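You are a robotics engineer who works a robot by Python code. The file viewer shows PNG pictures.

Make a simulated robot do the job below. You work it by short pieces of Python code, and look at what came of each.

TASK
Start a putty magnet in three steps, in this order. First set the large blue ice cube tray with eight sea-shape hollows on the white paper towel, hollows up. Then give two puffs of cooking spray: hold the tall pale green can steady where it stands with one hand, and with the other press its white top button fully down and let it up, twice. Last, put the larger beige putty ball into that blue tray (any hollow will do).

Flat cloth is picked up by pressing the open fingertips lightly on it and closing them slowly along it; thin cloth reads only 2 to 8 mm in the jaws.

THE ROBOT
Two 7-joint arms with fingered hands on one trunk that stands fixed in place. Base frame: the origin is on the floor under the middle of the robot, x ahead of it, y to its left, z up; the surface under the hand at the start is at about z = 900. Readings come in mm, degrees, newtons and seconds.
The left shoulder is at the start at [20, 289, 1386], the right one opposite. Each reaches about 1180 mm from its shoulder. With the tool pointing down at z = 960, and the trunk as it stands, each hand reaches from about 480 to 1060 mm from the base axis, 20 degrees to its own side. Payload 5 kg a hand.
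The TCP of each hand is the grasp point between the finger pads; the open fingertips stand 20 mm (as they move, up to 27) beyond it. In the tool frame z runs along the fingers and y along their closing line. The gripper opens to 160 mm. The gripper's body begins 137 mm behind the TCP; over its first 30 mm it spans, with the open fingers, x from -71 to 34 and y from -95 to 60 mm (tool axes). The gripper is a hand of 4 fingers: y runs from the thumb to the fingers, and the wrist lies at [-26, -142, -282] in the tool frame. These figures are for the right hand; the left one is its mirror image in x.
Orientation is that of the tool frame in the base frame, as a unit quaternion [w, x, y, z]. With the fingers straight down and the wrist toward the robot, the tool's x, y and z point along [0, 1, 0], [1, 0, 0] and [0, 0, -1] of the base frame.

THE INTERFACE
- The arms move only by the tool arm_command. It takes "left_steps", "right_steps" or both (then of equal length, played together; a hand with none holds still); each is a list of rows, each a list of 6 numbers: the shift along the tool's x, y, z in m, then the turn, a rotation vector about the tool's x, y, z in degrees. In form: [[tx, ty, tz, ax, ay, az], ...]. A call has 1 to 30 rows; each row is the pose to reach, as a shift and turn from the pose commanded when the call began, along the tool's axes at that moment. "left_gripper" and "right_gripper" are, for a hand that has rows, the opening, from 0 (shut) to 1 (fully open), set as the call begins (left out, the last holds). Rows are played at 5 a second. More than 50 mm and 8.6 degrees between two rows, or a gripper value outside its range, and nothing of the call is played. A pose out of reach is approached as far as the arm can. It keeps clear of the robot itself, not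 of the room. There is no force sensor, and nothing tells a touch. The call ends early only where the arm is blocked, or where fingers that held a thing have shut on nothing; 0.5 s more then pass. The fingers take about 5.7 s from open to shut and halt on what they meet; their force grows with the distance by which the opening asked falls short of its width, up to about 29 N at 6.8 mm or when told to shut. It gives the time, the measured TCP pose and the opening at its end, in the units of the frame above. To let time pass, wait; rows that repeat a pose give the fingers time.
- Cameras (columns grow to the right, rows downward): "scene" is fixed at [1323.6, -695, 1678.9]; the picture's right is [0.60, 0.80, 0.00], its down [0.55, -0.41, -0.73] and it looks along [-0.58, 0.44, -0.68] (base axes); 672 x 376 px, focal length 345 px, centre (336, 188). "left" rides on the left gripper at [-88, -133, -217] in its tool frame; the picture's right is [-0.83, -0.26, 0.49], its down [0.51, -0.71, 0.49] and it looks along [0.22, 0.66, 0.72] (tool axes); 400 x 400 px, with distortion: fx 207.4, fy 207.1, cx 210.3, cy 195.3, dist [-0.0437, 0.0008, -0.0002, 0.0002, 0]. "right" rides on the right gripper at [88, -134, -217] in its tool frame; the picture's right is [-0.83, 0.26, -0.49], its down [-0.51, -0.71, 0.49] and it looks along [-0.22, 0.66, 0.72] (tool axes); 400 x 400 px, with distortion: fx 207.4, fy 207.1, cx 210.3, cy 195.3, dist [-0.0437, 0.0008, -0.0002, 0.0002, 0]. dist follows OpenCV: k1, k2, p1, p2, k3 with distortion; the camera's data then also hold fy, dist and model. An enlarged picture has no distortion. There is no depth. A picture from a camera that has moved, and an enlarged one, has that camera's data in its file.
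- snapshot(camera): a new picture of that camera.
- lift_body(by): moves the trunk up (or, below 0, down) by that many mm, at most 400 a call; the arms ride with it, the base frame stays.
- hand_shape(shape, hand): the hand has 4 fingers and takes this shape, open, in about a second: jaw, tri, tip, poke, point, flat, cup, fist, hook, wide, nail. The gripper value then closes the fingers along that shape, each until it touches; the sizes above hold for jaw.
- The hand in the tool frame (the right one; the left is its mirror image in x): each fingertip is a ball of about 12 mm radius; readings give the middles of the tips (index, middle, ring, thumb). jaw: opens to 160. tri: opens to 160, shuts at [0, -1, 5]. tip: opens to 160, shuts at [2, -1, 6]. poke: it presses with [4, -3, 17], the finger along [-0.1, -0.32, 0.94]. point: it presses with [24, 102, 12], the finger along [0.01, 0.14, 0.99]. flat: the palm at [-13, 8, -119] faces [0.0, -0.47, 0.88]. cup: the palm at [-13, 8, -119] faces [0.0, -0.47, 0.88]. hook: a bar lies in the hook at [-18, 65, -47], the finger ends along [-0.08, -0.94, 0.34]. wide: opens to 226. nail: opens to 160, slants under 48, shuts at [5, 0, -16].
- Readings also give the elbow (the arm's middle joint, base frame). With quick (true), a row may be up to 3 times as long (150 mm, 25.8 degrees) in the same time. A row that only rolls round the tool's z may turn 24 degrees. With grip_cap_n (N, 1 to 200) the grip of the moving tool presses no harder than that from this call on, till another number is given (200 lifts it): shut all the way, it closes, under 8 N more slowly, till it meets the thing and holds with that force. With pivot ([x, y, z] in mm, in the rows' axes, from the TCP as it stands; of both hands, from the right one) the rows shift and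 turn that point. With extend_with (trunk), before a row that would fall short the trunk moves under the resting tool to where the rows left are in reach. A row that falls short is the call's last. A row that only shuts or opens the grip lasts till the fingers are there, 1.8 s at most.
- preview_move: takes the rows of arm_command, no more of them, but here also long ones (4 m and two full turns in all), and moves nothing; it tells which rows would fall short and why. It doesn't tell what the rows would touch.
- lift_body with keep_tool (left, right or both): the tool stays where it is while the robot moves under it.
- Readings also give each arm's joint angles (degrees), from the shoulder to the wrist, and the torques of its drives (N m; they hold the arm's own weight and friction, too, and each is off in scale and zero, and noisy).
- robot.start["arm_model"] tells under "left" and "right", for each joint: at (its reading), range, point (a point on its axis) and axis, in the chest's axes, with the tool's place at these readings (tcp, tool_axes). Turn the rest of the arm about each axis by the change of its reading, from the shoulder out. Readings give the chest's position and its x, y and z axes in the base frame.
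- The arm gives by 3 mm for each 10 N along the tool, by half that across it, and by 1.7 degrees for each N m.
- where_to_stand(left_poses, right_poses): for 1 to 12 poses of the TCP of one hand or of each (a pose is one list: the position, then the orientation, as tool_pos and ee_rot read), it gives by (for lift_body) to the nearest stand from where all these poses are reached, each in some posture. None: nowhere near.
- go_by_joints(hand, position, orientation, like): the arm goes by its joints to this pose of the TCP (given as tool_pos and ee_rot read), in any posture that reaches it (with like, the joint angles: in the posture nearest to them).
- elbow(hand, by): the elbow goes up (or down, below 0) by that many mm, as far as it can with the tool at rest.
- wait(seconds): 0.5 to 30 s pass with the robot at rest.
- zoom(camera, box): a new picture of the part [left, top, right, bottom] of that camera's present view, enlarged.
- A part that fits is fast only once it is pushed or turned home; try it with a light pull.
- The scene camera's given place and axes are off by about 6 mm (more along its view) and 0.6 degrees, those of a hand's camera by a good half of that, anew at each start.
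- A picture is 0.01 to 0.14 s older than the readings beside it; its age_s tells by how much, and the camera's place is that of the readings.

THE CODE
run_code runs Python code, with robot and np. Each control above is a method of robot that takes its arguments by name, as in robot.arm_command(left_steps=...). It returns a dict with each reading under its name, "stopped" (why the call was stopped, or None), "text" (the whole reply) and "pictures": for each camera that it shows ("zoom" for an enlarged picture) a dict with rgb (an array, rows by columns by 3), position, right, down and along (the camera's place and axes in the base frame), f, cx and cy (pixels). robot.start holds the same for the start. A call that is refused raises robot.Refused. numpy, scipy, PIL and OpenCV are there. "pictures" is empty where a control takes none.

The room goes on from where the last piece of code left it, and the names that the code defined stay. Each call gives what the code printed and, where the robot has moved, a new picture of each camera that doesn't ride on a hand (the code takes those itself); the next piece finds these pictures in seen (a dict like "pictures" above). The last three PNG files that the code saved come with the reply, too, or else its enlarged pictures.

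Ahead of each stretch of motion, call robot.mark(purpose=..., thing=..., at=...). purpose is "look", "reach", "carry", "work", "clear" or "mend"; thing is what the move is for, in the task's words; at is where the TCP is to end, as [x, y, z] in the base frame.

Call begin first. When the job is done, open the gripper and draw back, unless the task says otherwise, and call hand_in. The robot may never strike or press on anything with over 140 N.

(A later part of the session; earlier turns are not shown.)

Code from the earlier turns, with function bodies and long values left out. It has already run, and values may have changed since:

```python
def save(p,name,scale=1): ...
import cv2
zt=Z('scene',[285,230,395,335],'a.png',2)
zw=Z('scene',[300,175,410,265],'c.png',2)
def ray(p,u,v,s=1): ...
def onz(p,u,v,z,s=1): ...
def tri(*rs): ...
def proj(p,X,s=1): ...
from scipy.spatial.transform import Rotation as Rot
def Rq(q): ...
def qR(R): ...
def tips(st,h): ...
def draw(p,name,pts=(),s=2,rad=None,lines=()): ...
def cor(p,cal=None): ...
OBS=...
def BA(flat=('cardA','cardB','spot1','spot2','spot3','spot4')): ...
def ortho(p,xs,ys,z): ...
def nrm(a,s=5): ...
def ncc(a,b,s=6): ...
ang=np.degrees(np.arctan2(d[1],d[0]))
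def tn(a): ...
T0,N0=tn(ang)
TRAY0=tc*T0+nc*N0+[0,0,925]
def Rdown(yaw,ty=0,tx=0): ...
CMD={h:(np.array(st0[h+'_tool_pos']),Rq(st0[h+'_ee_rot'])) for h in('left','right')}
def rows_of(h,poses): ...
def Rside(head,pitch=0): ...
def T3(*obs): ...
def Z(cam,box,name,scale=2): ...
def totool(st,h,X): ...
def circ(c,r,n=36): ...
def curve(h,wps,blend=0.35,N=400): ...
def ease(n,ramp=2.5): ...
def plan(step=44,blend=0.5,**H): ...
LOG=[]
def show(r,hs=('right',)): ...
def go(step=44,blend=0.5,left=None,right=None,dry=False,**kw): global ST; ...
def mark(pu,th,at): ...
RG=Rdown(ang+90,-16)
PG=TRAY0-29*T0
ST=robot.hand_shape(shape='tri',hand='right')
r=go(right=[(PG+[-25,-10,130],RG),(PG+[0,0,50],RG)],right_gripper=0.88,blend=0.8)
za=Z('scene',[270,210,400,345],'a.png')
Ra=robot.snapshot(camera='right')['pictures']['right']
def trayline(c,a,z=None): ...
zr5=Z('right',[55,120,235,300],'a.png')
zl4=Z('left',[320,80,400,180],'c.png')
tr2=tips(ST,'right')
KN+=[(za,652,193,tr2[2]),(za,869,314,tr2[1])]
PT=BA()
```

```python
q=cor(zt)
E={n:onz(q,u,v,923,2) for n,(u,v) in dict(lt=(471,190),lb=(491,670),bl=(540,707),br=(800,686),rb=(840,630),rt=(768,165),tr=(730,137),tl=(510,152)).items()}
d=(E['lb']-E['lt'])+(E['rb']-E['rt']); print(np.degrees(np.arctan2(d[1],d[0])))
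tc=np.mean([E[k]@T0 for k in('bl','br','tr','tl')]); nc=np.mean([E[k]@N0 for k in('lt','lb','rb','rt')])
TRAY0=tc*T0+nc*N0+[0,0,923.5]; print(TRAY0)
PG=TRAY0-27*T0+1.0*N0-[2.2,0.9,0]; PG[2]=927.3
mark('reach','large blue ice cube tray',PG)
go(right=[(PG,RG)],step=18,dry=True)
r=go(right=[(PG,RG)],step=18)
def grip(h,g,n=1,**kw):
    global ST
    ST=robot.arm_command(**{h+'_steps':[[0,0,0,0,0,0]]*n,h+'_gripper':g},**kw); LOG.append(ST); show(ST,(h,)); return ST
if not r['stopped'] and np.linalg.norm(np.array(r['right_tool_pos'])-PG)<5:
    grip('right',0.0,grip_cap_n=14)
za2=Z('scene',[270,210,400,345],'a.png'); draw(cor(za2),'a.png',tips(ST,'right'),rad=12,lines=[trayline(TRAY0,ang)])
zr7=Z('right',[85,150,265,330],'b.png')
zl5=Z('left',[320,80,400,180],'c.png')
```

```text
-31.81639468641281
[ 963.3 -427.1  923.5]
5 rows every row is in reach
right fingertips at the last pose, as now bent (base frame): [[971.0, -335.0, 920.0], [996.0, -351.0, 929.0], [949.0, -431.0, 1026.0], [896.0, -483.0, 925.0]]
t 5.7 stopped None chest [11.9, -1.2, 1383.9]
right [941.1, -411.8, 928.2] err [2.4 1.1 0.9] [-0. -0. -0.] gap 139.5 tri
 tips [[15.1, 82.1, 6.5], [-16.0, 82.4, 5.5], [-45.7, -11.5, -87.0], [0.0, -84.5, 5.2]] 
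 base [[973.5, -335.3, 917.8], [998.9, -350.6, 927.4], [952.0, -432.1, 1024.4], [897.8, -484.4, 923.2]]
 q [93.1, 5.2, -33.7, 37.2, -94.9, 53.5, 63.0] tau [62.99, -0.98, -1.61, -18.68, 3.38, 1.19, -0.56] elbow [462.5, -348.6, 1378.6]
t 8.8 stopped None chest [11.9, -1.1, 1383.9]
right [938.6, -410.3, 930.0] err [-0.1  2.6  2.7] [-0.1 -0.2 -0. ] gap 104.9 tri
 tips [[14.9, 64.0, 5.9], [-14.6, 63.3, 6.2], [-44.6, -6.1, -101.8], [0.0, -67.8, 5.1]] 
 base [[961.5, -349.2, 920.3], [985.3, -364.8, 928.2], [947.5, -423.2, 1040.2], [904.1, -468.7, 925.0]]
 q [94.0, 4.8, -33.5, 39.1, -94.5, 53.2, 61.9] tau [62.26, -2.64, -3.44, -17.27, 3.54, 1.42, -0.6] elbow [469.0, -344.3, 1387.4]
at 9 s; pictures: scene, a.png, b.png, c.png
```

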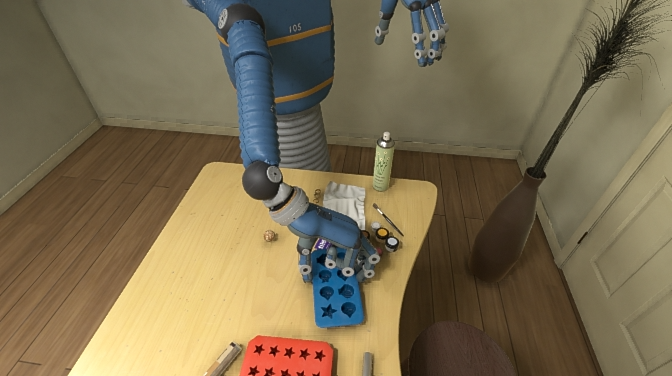

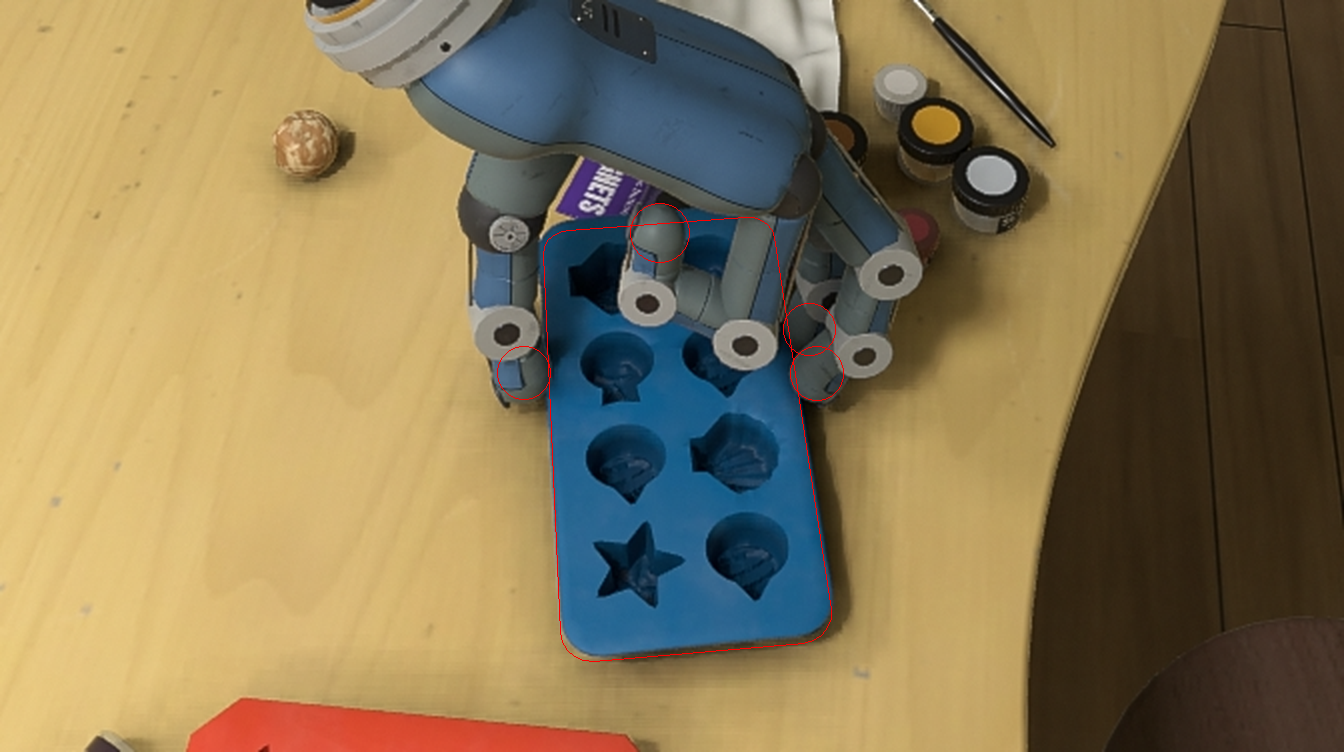

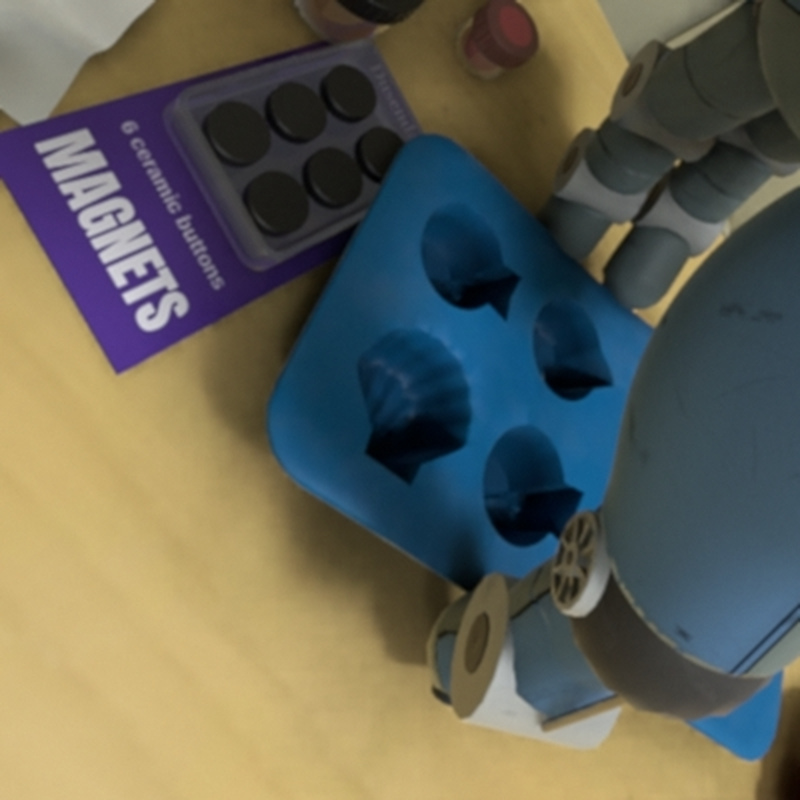

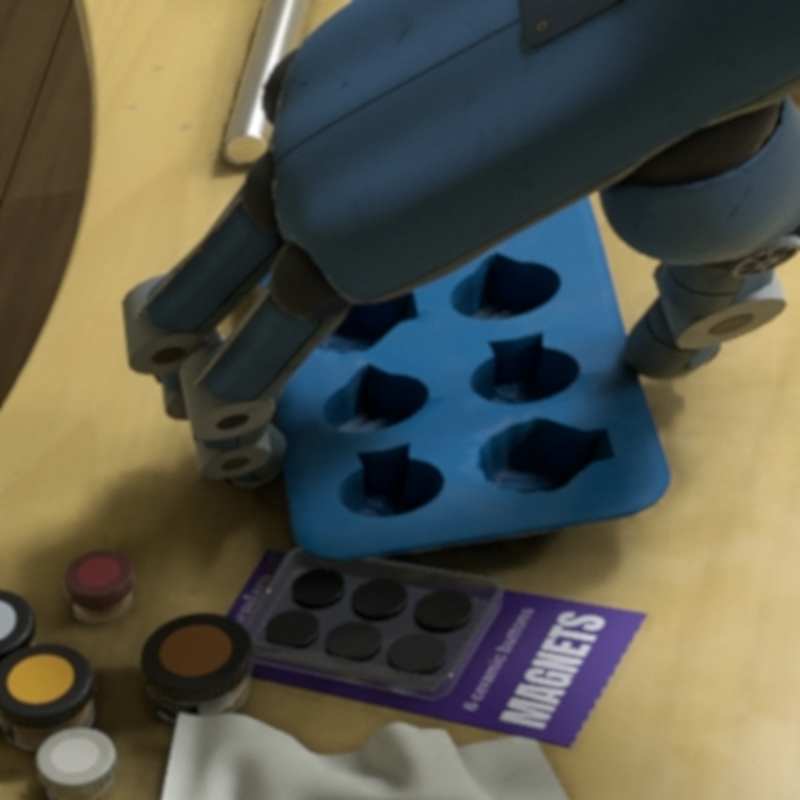

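```python
A1=-45.0; T1,N1=tn(A1); TRAY1=np.array([753.,-243.,0])
R1=Rdown(A1+90,-16)
mark('carry','large blue ice cube tray',TRAY1-27*T1+[0,0,945])
r=go(right=[(PG+[0,0,25],RG)],step=10)
za3=Z('scene',[270,210,400,345],'a.png'); draw(cor(za3),'a.png',tips(ST,'right'),rad=12,lines=[trayline(TRAY0+[-2,1,27],ang)])
zr8=Z('right',[85,150,265,330],'b.png')
zl6=Z('left',[320,80,400,180],'c.png'); draw(cor(zl6),'c.png',lines=[trayline(TRAY0+[-2,1,27],ang)])
```

```text
t 10.2 stopped None chest [12.1, -1.3, 1383.7]
right [937.6, -411.1, 954.4] err [-1.1  1.8  2.1] [-0.   0.5 -0.1] gap 101.3 tri
 tips [[16.4, 65.8, 5.7], [-16.1, 58.5, 6.9], [-44.4, -5.8, -103.1], [1.1, -67.8, 5.7]] 
 base [[960.1, -347.6, 944.5], [983.1, -370.5, 952.1], [947.4, -424.0, 1065.6], [902.3, -469.0, 948.6]]
 q [96.8, 5.0, -32.1, 40.7, -97.5, 54.0, 63.1] tau [62.78, -1.19, -4.17, -19.2, 3.45, 1.17, -0.49] elbow [463.7, -345.8, 1410.9]
at 10 s; pictures: scene, a.png, b.png, c.png
```

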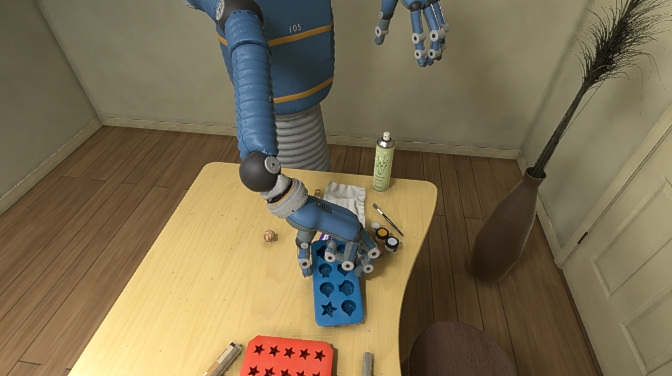

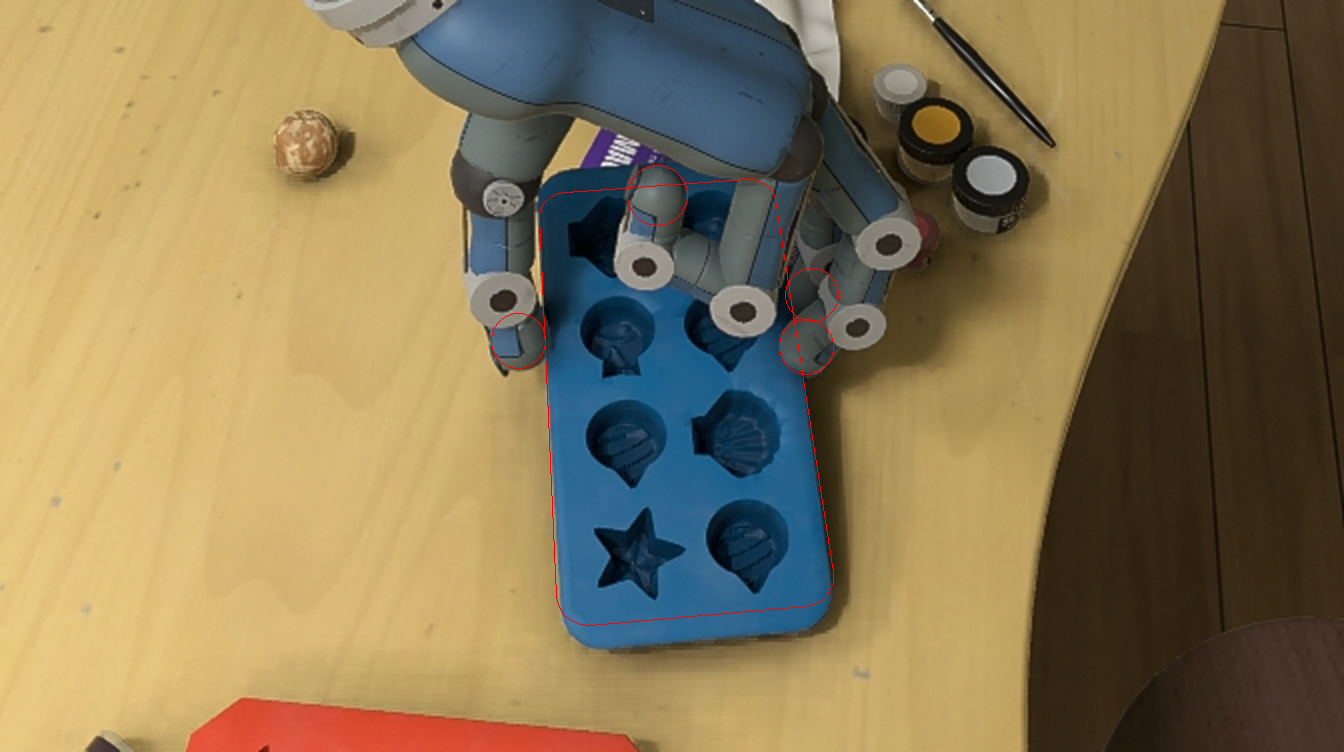

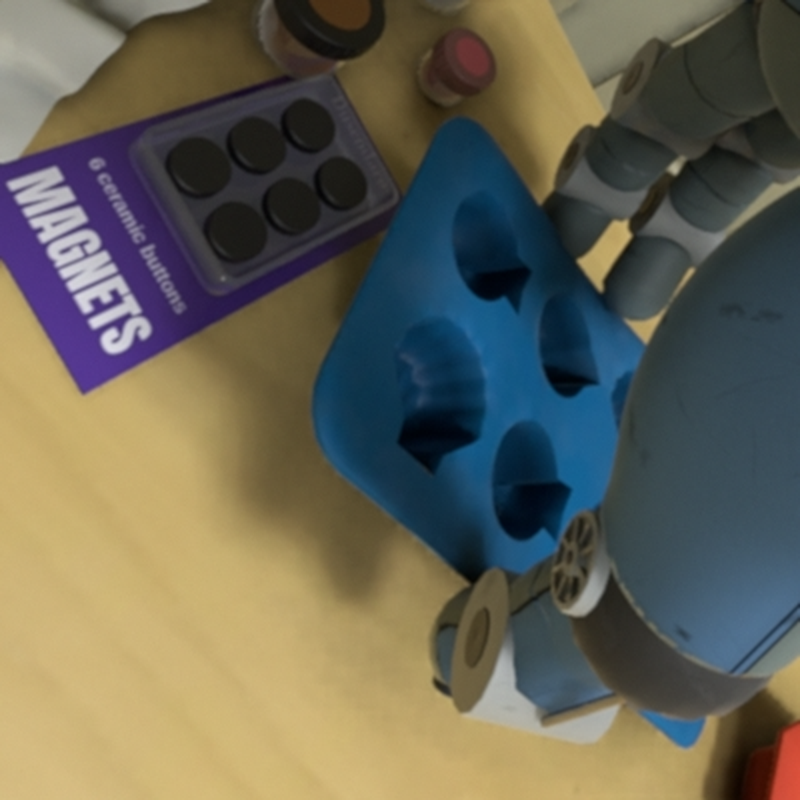

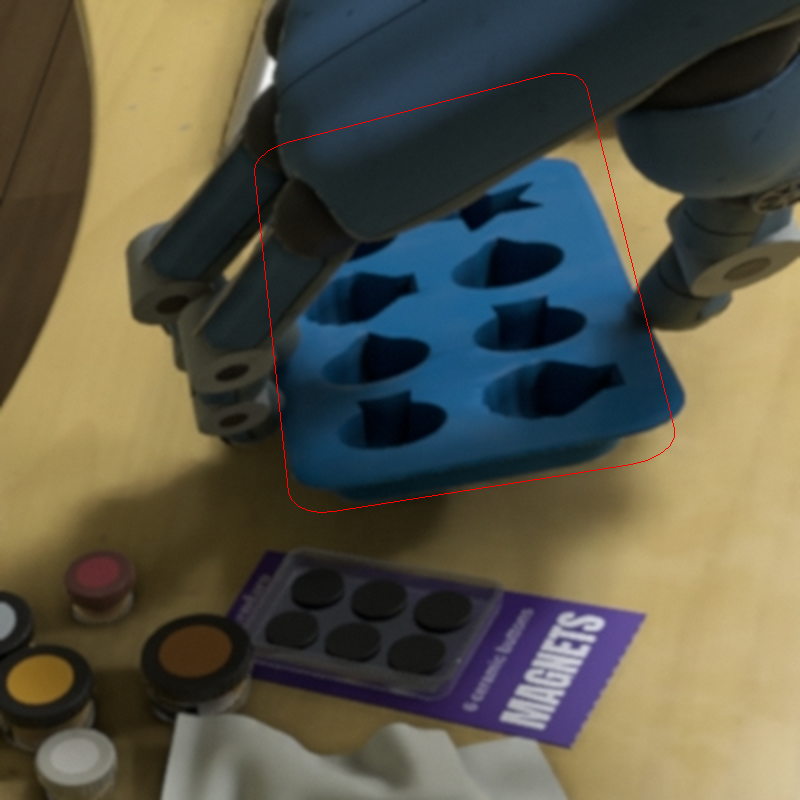

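```python
mark('mend','large blue ice cube tray',TRAY0-3*T0)
r=go(right=[(PG+[0,0,-1.5],RG)],step=10)
grip('right',0.84)
za4=Z('scene',[270,210,400,345],'a.png'); draw(cor(za4),'a.png',tips(ST,'right'),rad=12,lines=[trayline(TRAY0,ang)])
zl7=Z('left',[320,80,400,180],'c.png'); draw(cor(zl7),'c.png',lines=[trayline(TRAY0,ang)])
for off,le in [(24,16),(27,16),(24,15),(27,17)]:
    go(right=[(PG+off*T0+[0,0,-4],Rdown(ang+90,-le))],step=14,dry=True)
```

```text
t 11.3 stopped None chest [10.8, -1.0, 1384.4]
right [939.6, -412.7, 932.4] err [0.9 0.2 6.6] [-0.5 -0.4  0. ] gap 101.3 tri
 tips [[16.4, 65.8, 5.7], [-15.8, 59.0, 4.8], [-44.4, -5.8, -103.1], [1.1, -67.8, 5.7]] 
 base [[962.2, -349.2, 922.8], [984.7, -371.2, 932.7], [947.6, -425.5, 1043.8], [904.5, -470.6, 926.1]]
 q [94.3, 5.5, -31.6, 38.8, -96.4, 52.9, 61.9] tau [57.6, -2.46, -3.38, -17.72, 3.07, 0.95, -0.32] elbow [464.1, -349.8, 1387.3]
t 12.9 stopped None chest [11.2, -1.5, 1384.4]
right [939.1, -411.7, 927.6] err [0.4 1.2 1.8] [-0.  -0.  -0.1] gap 134.3 tri
 tips [[15.5, 79.0, 5.8], [-15.1, 79.7, 6.3], [-44.5, -10.9, -86.8], [0.6, -81.3, 4.7]] 
 base [[969.4, -337.5, 917.8], [994.9, -352.5, 925.7], [949.4, -430.9, 1023.3], [896.9, -481.2, 922.9]]
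 q [94.1, 5.5, -31.8, 38.5, -96.7, 52.8, 62.4] tau [62.88, -1.06, -1.37, -19.43, 3.51, 1.16, -0.55] elbow [459.6, -349.5, 1386.6]
2 rows right hand would fall short: row 2 (row 2: the arm is stretched; short by 4.0 mm and 0.0 degrees; the last pose is in reach with the trunk moved by -50.0 mm; with extend_with the robot looks for a place from which the rows are in reach)
right fingertips at the last pose, as now bent (base frame): [[989.0, -350.0, 916.0], [1015.0, -364.0, 925.0], [969.0, -443.0, 1022.0], [918.0, -494.0, 921.0]]
2 rows right hand would fall short: row 2 (row 2: the arm is stretched; short by 7.0 mm and 0.0 degrees; the last pose is in reach with the trunk moved by -50.0 mm; with extend_with the robot looks for a place from which the rows are in reach)
right fingertips at the last pose, as now bent (base frame): [[992.0, -351.0, 916.0], [1018.0, -366.0, 925.0], [972.0, -445.0, 1022.0], [920.0, -495.0, 921.0]]
2 rows right hand would fall short: row 2 (row 2: the arm is stretched; short by 8.0 mm and 0.0 degrees; the last pose is in reach with the trunk moved by -50.0 mm; with extend_with the robot looks for a place from which the rows are in reach)
right fingertips at the last pose, as now bent (base frame): [[989.0, -350.0, 916.0], [1015.0, -364.0, 925.0], [971.0, -444.0, 1022.0], [918.0, -494.0, 921.0]]
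2 rows every row is in reach
right fingertips at the last pose, as now bent (base frame): [[992.0, -351.0, 916.0], [1018.0, -366.0, 925.0], [971.0, -444.0, 1023.0], [920.0, -495.0, 921.0]]
at 13 s; pictures: scene, a.png, c.png
```

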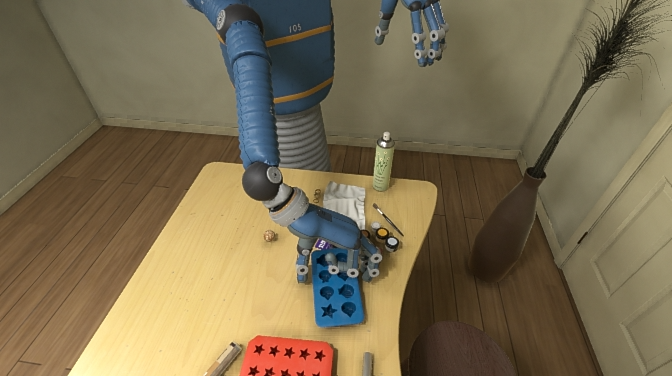

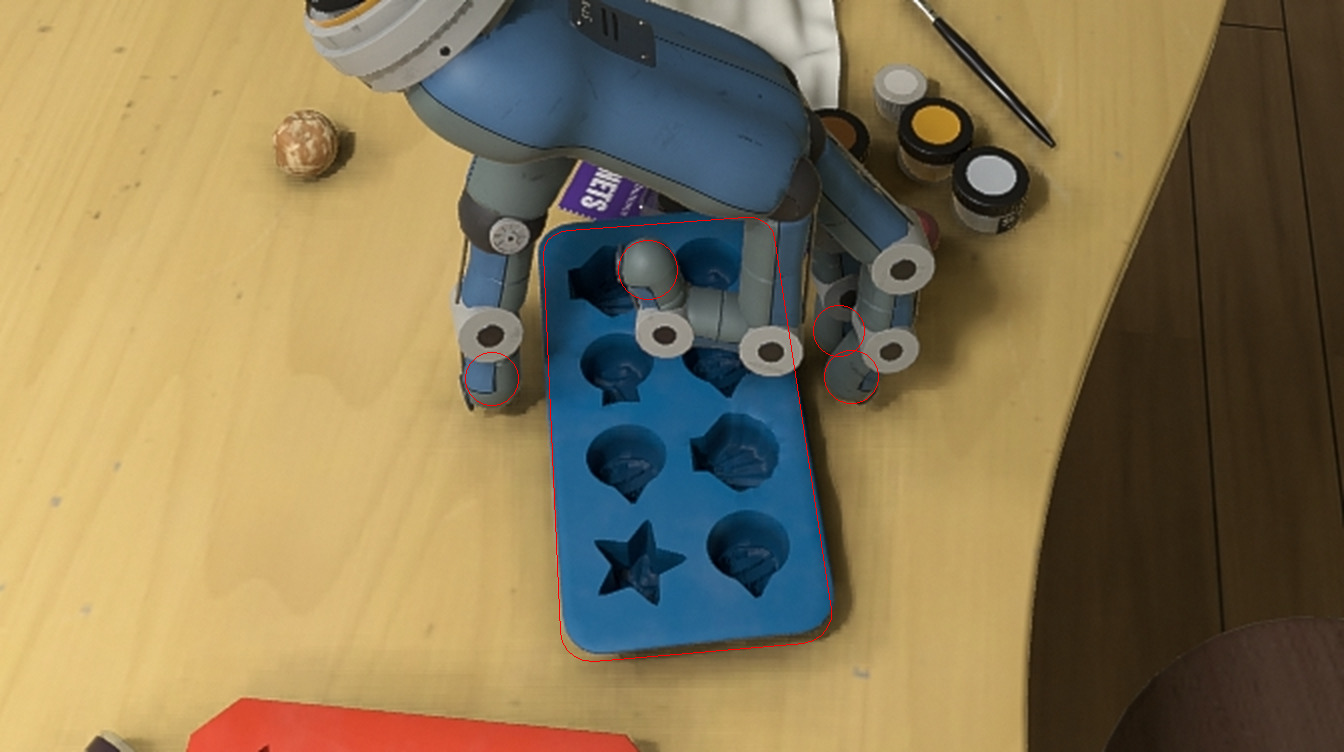

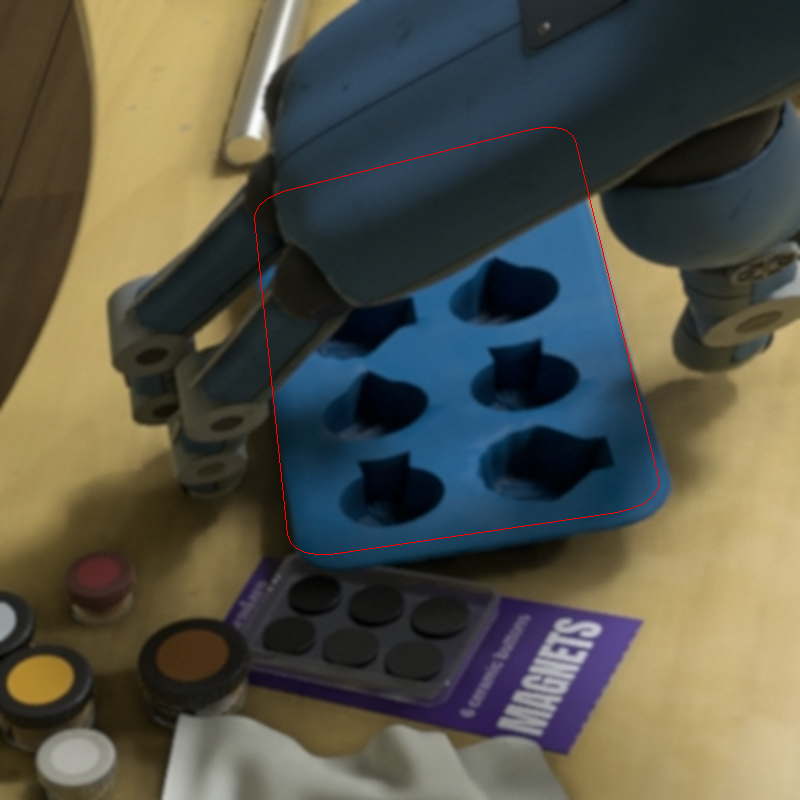

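```python
ang2=ang+0.7; T0b,N0b=tn(ang2)
RG=Rdown(ang2+90,-17); PG2=PG+25*T0+[0,0,-5.5]
r=go(right=[(PG2,RG)],step=12)
if not r['stopped']: grip('right',0.0,grip_cap_n=16)
za5=Z('scene',[270,210,400,345],'a.png'); draw(cor(za5),'a.png',tips(ST,'right'),rad=12,lines=[trayline(TRAY0-3*T0,ang2)])
zr9=Z('right',[85,150,265,330],'b.png')
zl8=Z('left',[320,80,400,180],'c.png')
```

```text
t 14.7 stopped None chest [10.9, -3.3, 1383.3]
right [959.0, -425.5, 923.3] err [-0.9  0.6  1.5] [-0.1  0.9 -0.2] gap 136.0 tri
 tips [[15.4, 82.3, 5.4], [-15.1, 79.7, 6.3], [-44.5, -10.9, -86.8], [0.6, -81.3, 4.7]] 
 base [[989.9, -348.1, 913.9], [1013.9, -365.5, 921.5], [969.4, -444.5, 1019.0], [917.8, -495.6, 918.6]]
 q [77.8, 15.5, -36.3, -0.1, -102.4, 58.5, 84.9] tau [56.58, 3.05, 2.94, -43.47, 1.86, 0.03, -0.72] elbow [430.6, -429.8, 1267.1]
t 17.0 stopped None chest [10.5, -2.7, 1383.0]
right [957.2, -426.6, 923.6] err [-2.7 -0.5  1.8] [-0.9  1.3  0.3] gap 106.1 tri
 tips [[13.7, 70.6, 5.6], [-14.9, 70.7, 6.2], [-45.2, -10.0, -99.0], [0.5, -60.5, 5.4]] 
 base [[983.8, -360.0, 915.6], [1007.5, -374.4, 922.8], [965.4, -445.3, 1031.0], [926.8, -478.8, 917.3]]
 q [77.5, 15.9, -35.7, -0.1, -101.7, 58.6, 84.5] tau [53.8, 5.87, 1.28, -54.67, 1.19, -0.13, -0.85] elbow [429.8, -429.6, 1266.2]
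at 17 s; pictures: scene, a.png, b.png, c.png
```

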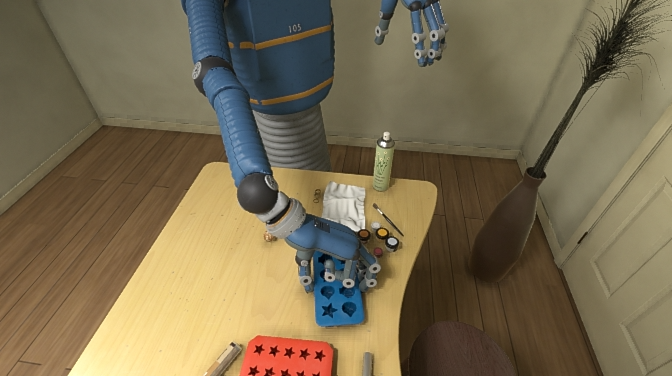

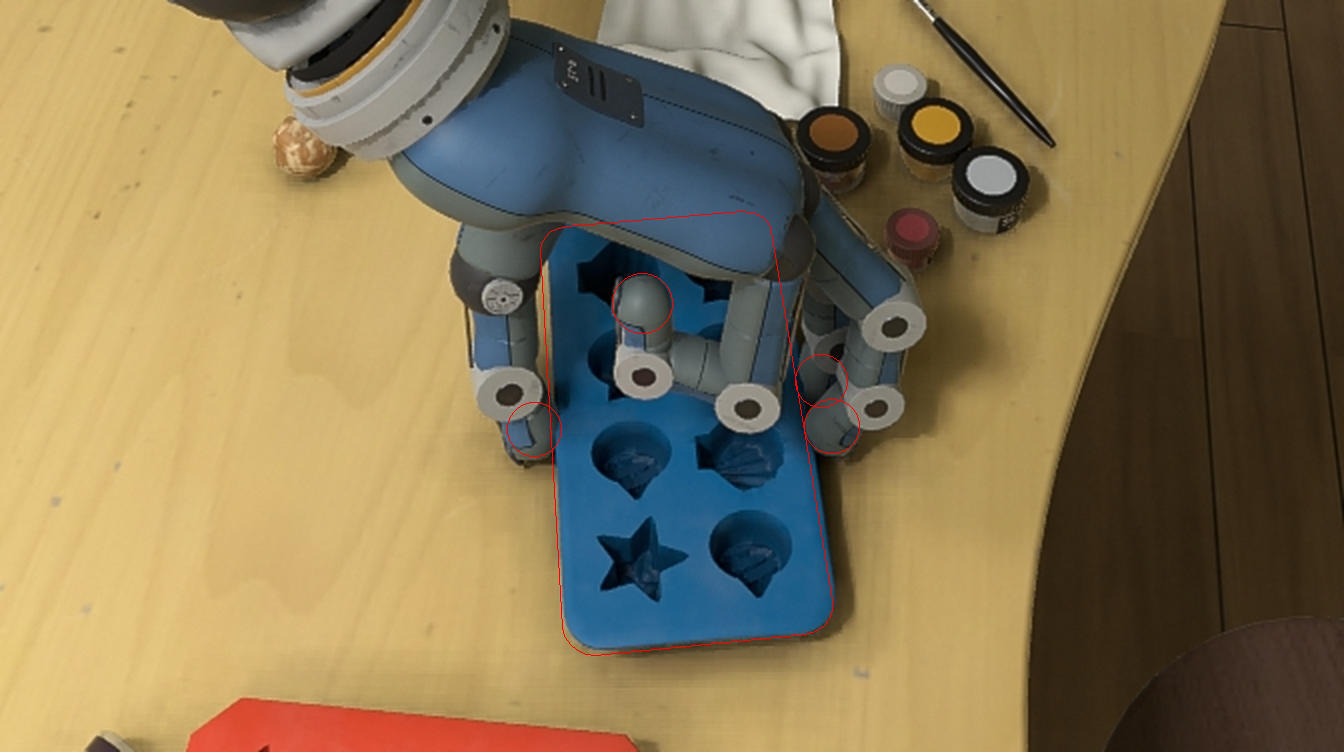

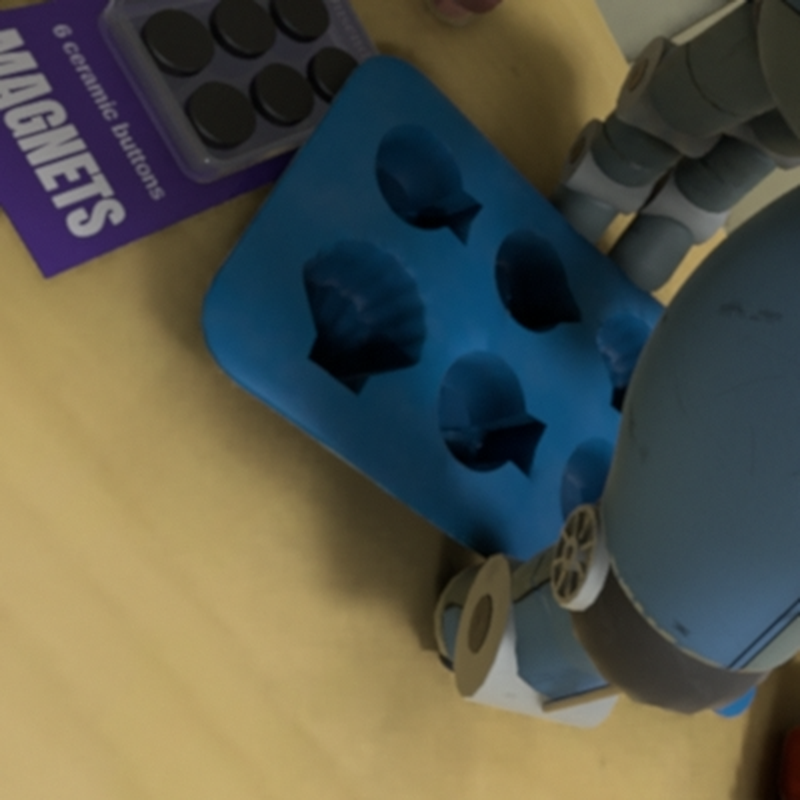

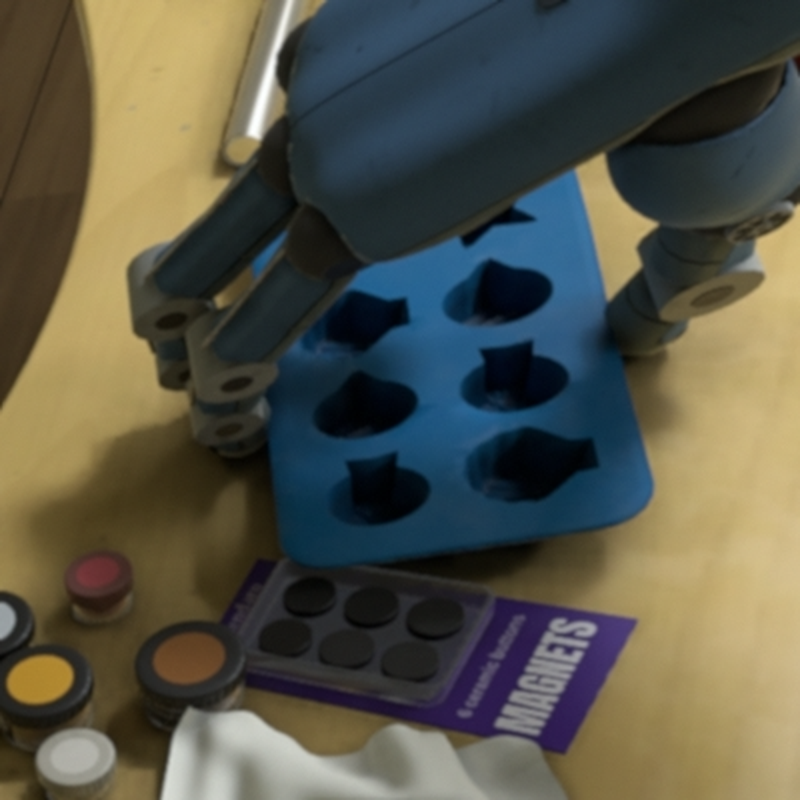

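```python
R1=Rdown(A1+90,-17)
mark('carry','large blue ice cube tray',TRAY1+[0,0,940])
r=go(right=[(PG2+[0,0,32]-3*T0,RG)],step=10)
za6=Z('scene',[270,210,400,345],'a.png'); draw(cor(za6),'a.png',tips(ST,'right'),rad=12,lines=[trayline(TRAY0-6*T0+[0,0,31],ang2)])
zr10=Z('right',[85,150,265,330],'b.png')
zl9=Z('left',[320,80,400,180],'c.png'); draw(cor(zl9),'c.png',lines=[trayline(TRAY0-6*T0+[0,0,31],ang2)])
```

```text
t 18.7 stopped None chest [12.6, -2.9, 1383.5]
right [957.4, -422.3, 956.1] err [0.  2.2 2.3] [-0.2  0.3 -0. ] gap 107.0 tri
 tips [[16.0, 67.8, 6.2], [-15.6, 69.3, 6.5], [-44.8, -6.4, -102.8], [0.3, -63.0, 4.8]] 
 base [[980.8, -357.2, 945.8], [1007.5, -371.6, 954.6], [965.4, -435.1, 1067.4], [925.8, -476.8, 951.2]]
 q [92.4, 7.8, -33.5, 30.1, -99.1, 55.7, 68.0] tau [63.26, -1.26, -2.29, -18.3, 3.47, 0.96, -0.56] elbow [461.7, -367.6, 1374.4]
at 19 s; pictures: scene, a.png, b.png, c.png
```

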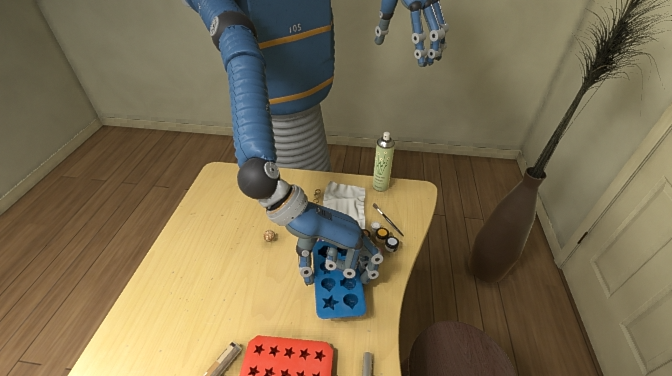

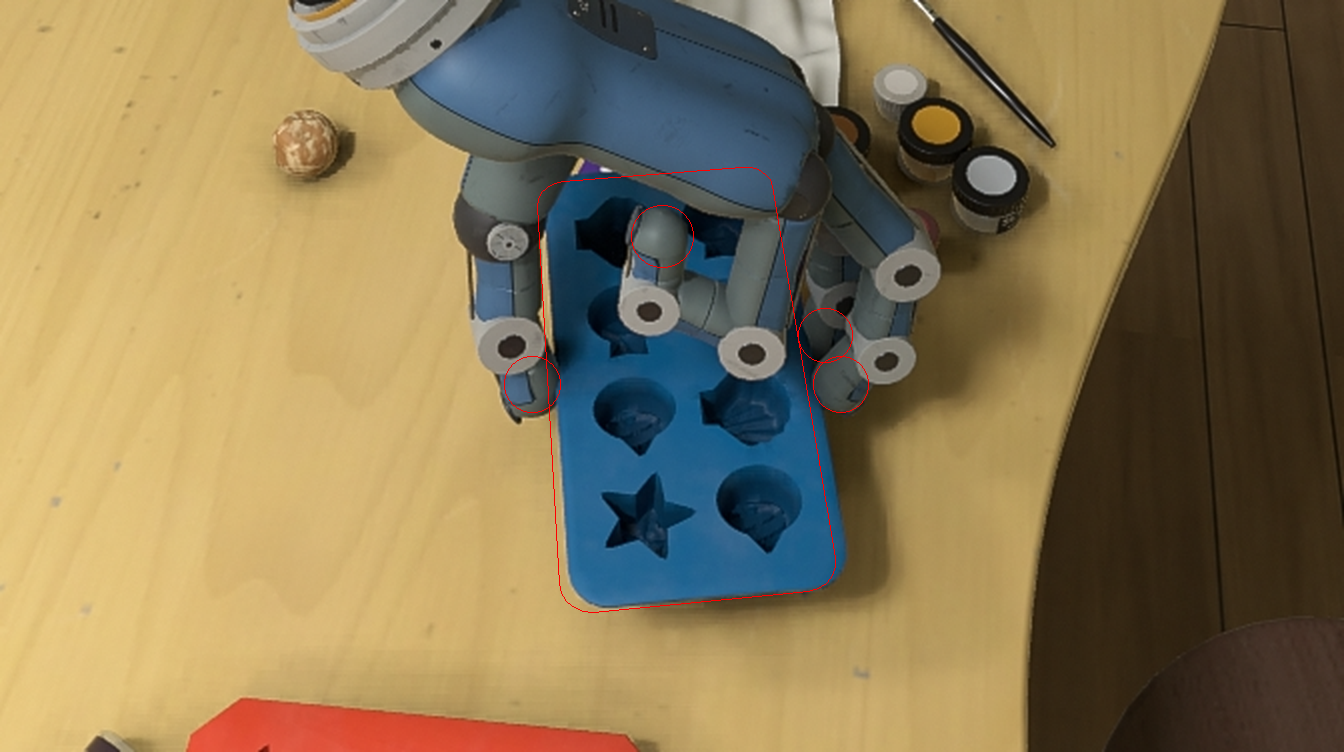

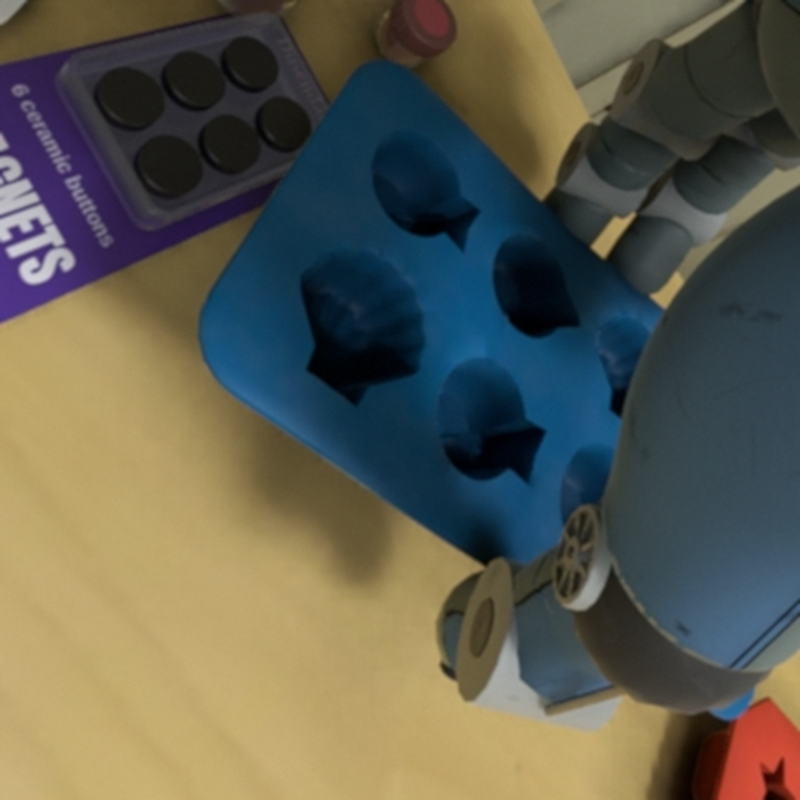

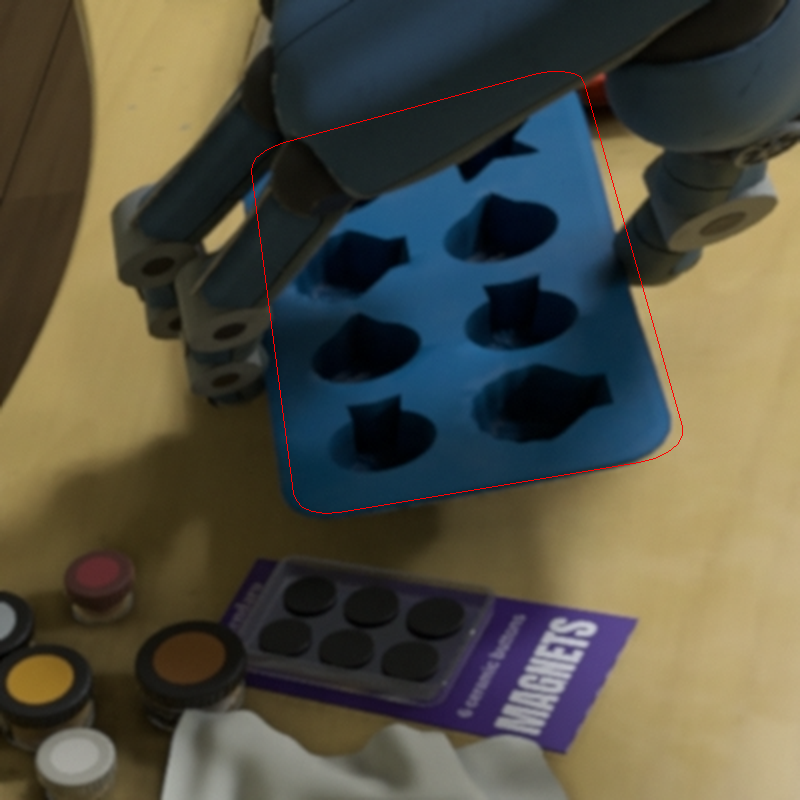

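```python
JB=onz(cor(zl9),189,657,928.5,2); print('jar',JB)
tw=np.array([onz(cor(zw),u,v,z_,2)[:2] for u,v,z_ in [(467,52,940),(753,108,926),(757,175,911),(745,260,908),(755,370,912),(752,462,919),(690,473,916),(560,452,918),(432,484,903),(392,360,906),(407,215,905)]],np.float32)
print(tw, 'centroid',[cv2.moments(tw)[k]/cv2.moments(tw)['m00'] for k in('m10','m01')])
best=[]
for a in range(-54,-33,2):
  for x in range(735,770,2):
    for y in range(-262,-225,2):
        L=np.array(trayline([x,y,0],a))[:,:2].astype(np.float32)
        cl=-cv2.pointPolygonTest(L,(float(JB[0]),float(JB[1])),True)-21
        if cl>8: best.append((round(cv2.intersectConvexConvex(cv2.convexHull(L),cv2.convexHull(tw))[0]/cv2.contourArea(L),3),a,x,y,round(cl,1)))
best.sort(reverse=True); print(best[:10])
```

```text
jar [ 882.7 -269.7  928.5]
[[ 662.4 -222.9]
 [ 741.4 -145.4]
 [ 759.  -157.3]
 [ 788.3 -187.8]
 [ 834.4 -222.4]
 [ 870.2 -254.6]
 [ 859.3 -272.9]
 [ 826.6 -303.8]
 [ 801.5 -340.2]
 [ 748.5 -319.8]
 [ 691.4 -272.7]] centroid [763.7213109897449, -246.04836335541472]
[(0.811, -52, 757, -246, 8.2), (0.811, -52, 753, -240, 8.8), (0.81, -50, 751, -242, 8.6), (0.81, -52, 763, -254, 8.2), (0.81, -52, 761, -252, 8.5), (0.81, -52, 755, -244, 8.9), (0.809, -48, 749, -242, 8.1), (0.809, -52, 767, -260, 8.7), (0.809, -52, 759, -250, 8.9), (0.809, -52, 753, -242, 9.7)]
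at 19 s; pictures: none, as the robot has not moved
```

```python
A1=-49.0; T1,N1=tn(A1); TRAY1=np.array([751.5,-244.,0]); R1=Rdown(A1+90,-17)
P1=TRAY1-1.5*T1-2.5*N1-[0,1,0]
mark('carry','large blue ice cube tray',P1+[0,0,935])
r=go(right=[(CMD['right'][0]+[-15,10,35],RG),(P1+[8,-8,992],R1),(P1+[0,0,966],R1)],step=24,blend=0.8)
zb1=Z('scene',[285,150,410,270],'a.png'); draw(cor(zb1),'a.png',tips(ST,'right'),rad=12,lines=[trayline(TRAY1+[0,0,966],A1)])
zr11=Z('right',[40,110,280,350],'b.png')
zl10=Z('left',[270,140,400,260],'c.png'); draw(cor(zl10),'c.png',lines=[trayline(TRAY1+[0,0,966],A1)])
```

```text
t 23.0 stopped None chest [10.6, 1.1, 1385.0]
right [747.2, -243.2, 970.4] err [-1.4  2.3  4.4] [-0.   0.1 -0. ] gap 108.2 tri
 tips [[15.2, 68.7, 7.6], [-15.6, 69.3, 6.5], [-45.3, -6.6, -103.8], [0.3, -63.0, 4.8]] 
 base [[790.9, -188.8, 958.7], [810.5, -210.4, 968.7], [750.8, -257.4, 1082.9], [700.4, -285.4, 965.7]]
 q [124.7, -11.4, -10.9, 103.3, -50.0, 29.9, 16.7] tau [48.49, 2.19, -4.55, -14.3, 1.8, 3.89, -0.71] elbow [402.5, -206.0, 1612.3]
at 23 s; pictures: scene, a.png, b.png, c.png
```

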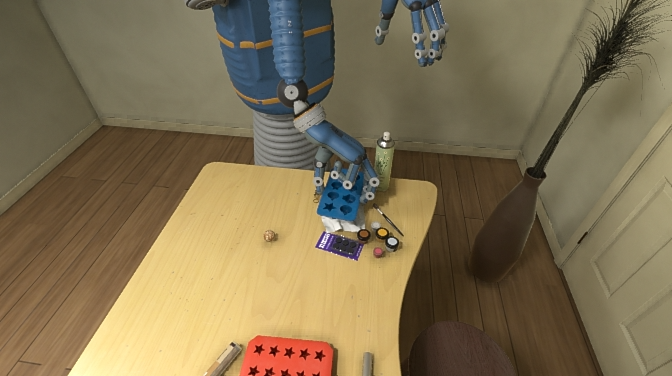

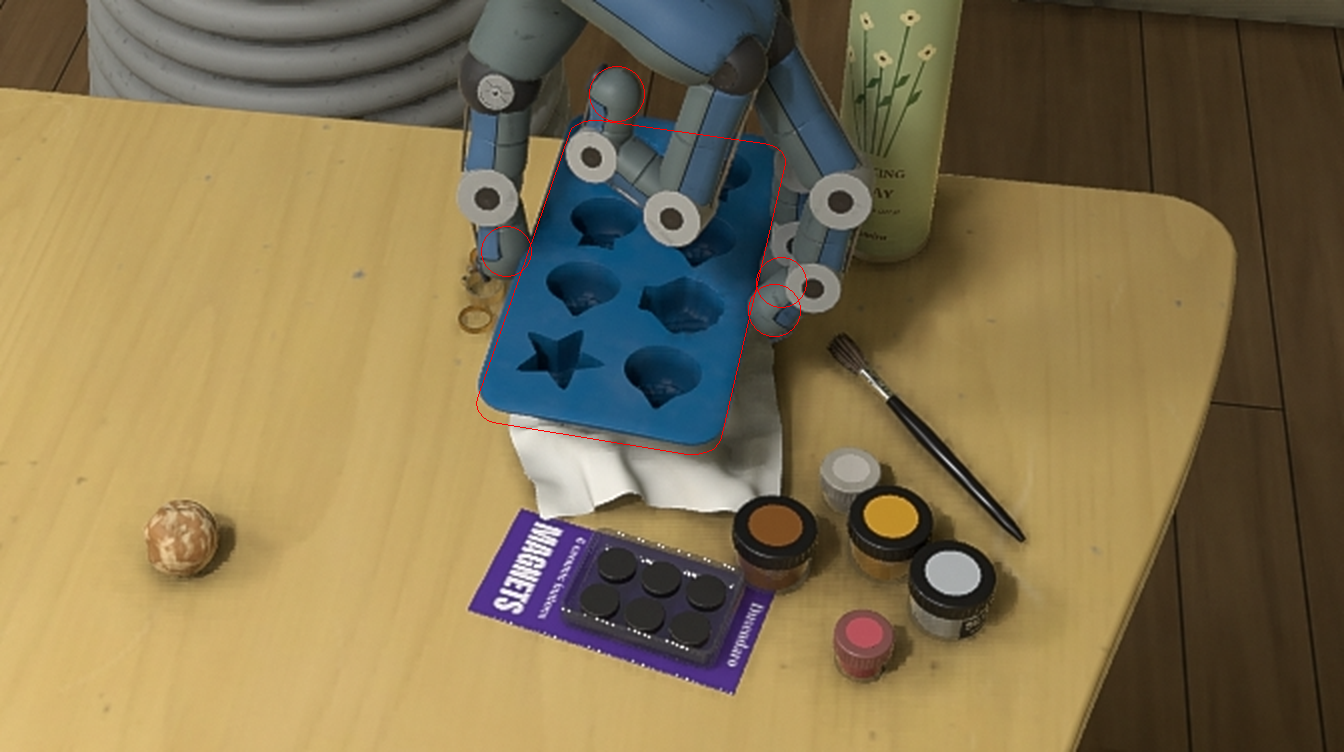

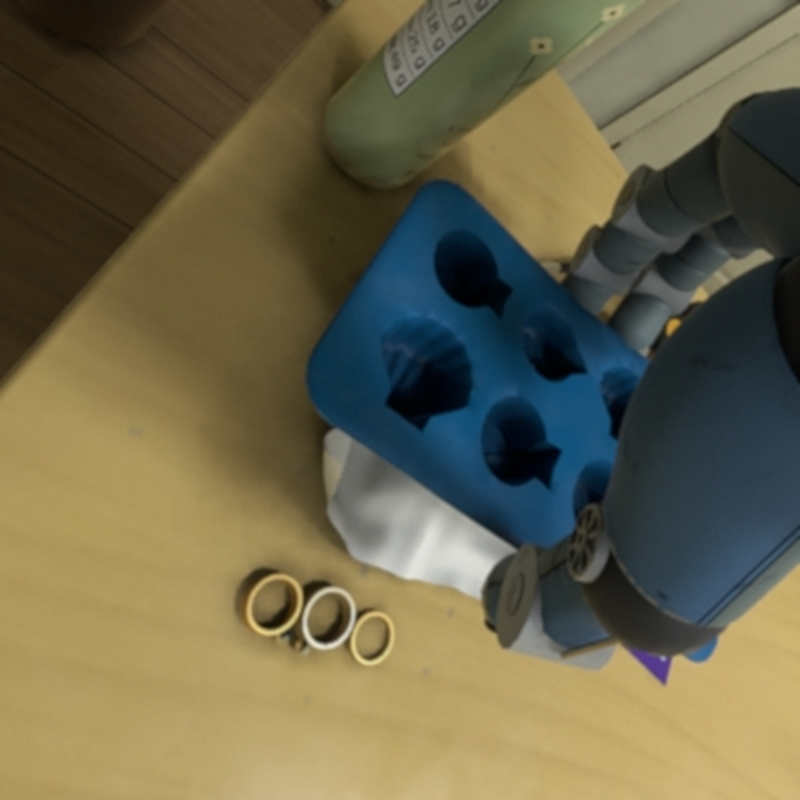

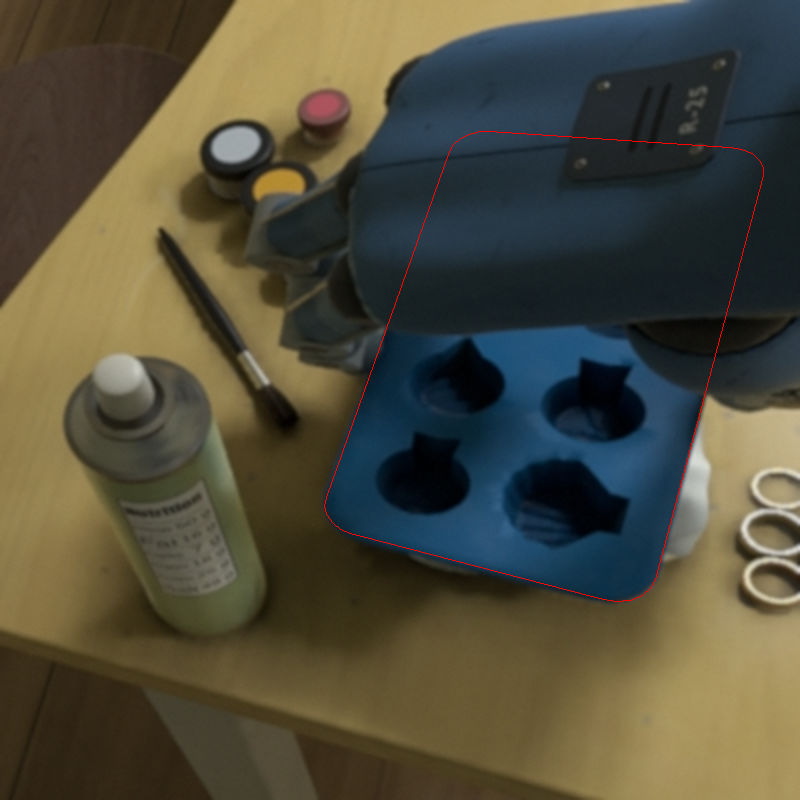

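```python
P1=P1+[1.5,-1.5,0]
r=go(right=[(P1+[0,0,939],R1)],step=8)
def look1():
    global zb2,zr12,zl11
    zb2=Z('scene',[285,150,410,270],'a.png'); draw(cor(zb2),'a.png',lines=[trayline(TRAY1+[0,0,ST['right_tool_pos'][2]-1],A1)])
    zr12=Z('right',[40,110,280,350],'b.png')
    zl11=Z('left',[270,140,400,260],'c.png'); draw(cor(zl11),'c.png',lines=[trayline(TRAY1+[0,0,ST['right_tool_pos'][2]-1],A1)])
look1()
```

```text
t 24.9 stopped None chest [10.6, 1.1, 1385.0]
right [749.5, -245.8, 941.0] err [-0.6  1.2  2. ] [ 0.  -0.2  0.1] gap 108.2 tri
 tips [[15.2, 68.7, 7.6], [-15.6, 69.3, 6.5], [-45.3, -6.6, -103.8], [0.3, -63.0, 4.8]] 
 base [[793.4, -191.6, 929.3], [812.9, -213.2, 939.4], [752.7, -259.7, 1053.6], [702.6, -287.9, 936.3]]
 q [121.2, -12.3, -12.0, 101.8, -46.7, 31.5, 14.4] tau [51.16, 1.35, -4.85, -14.29, 1.78, 4.21, -0.56] elbow [413.5, -200.9, 1584.2]
at 25 s; pictures: scene, a.png, b.png, c.png
```

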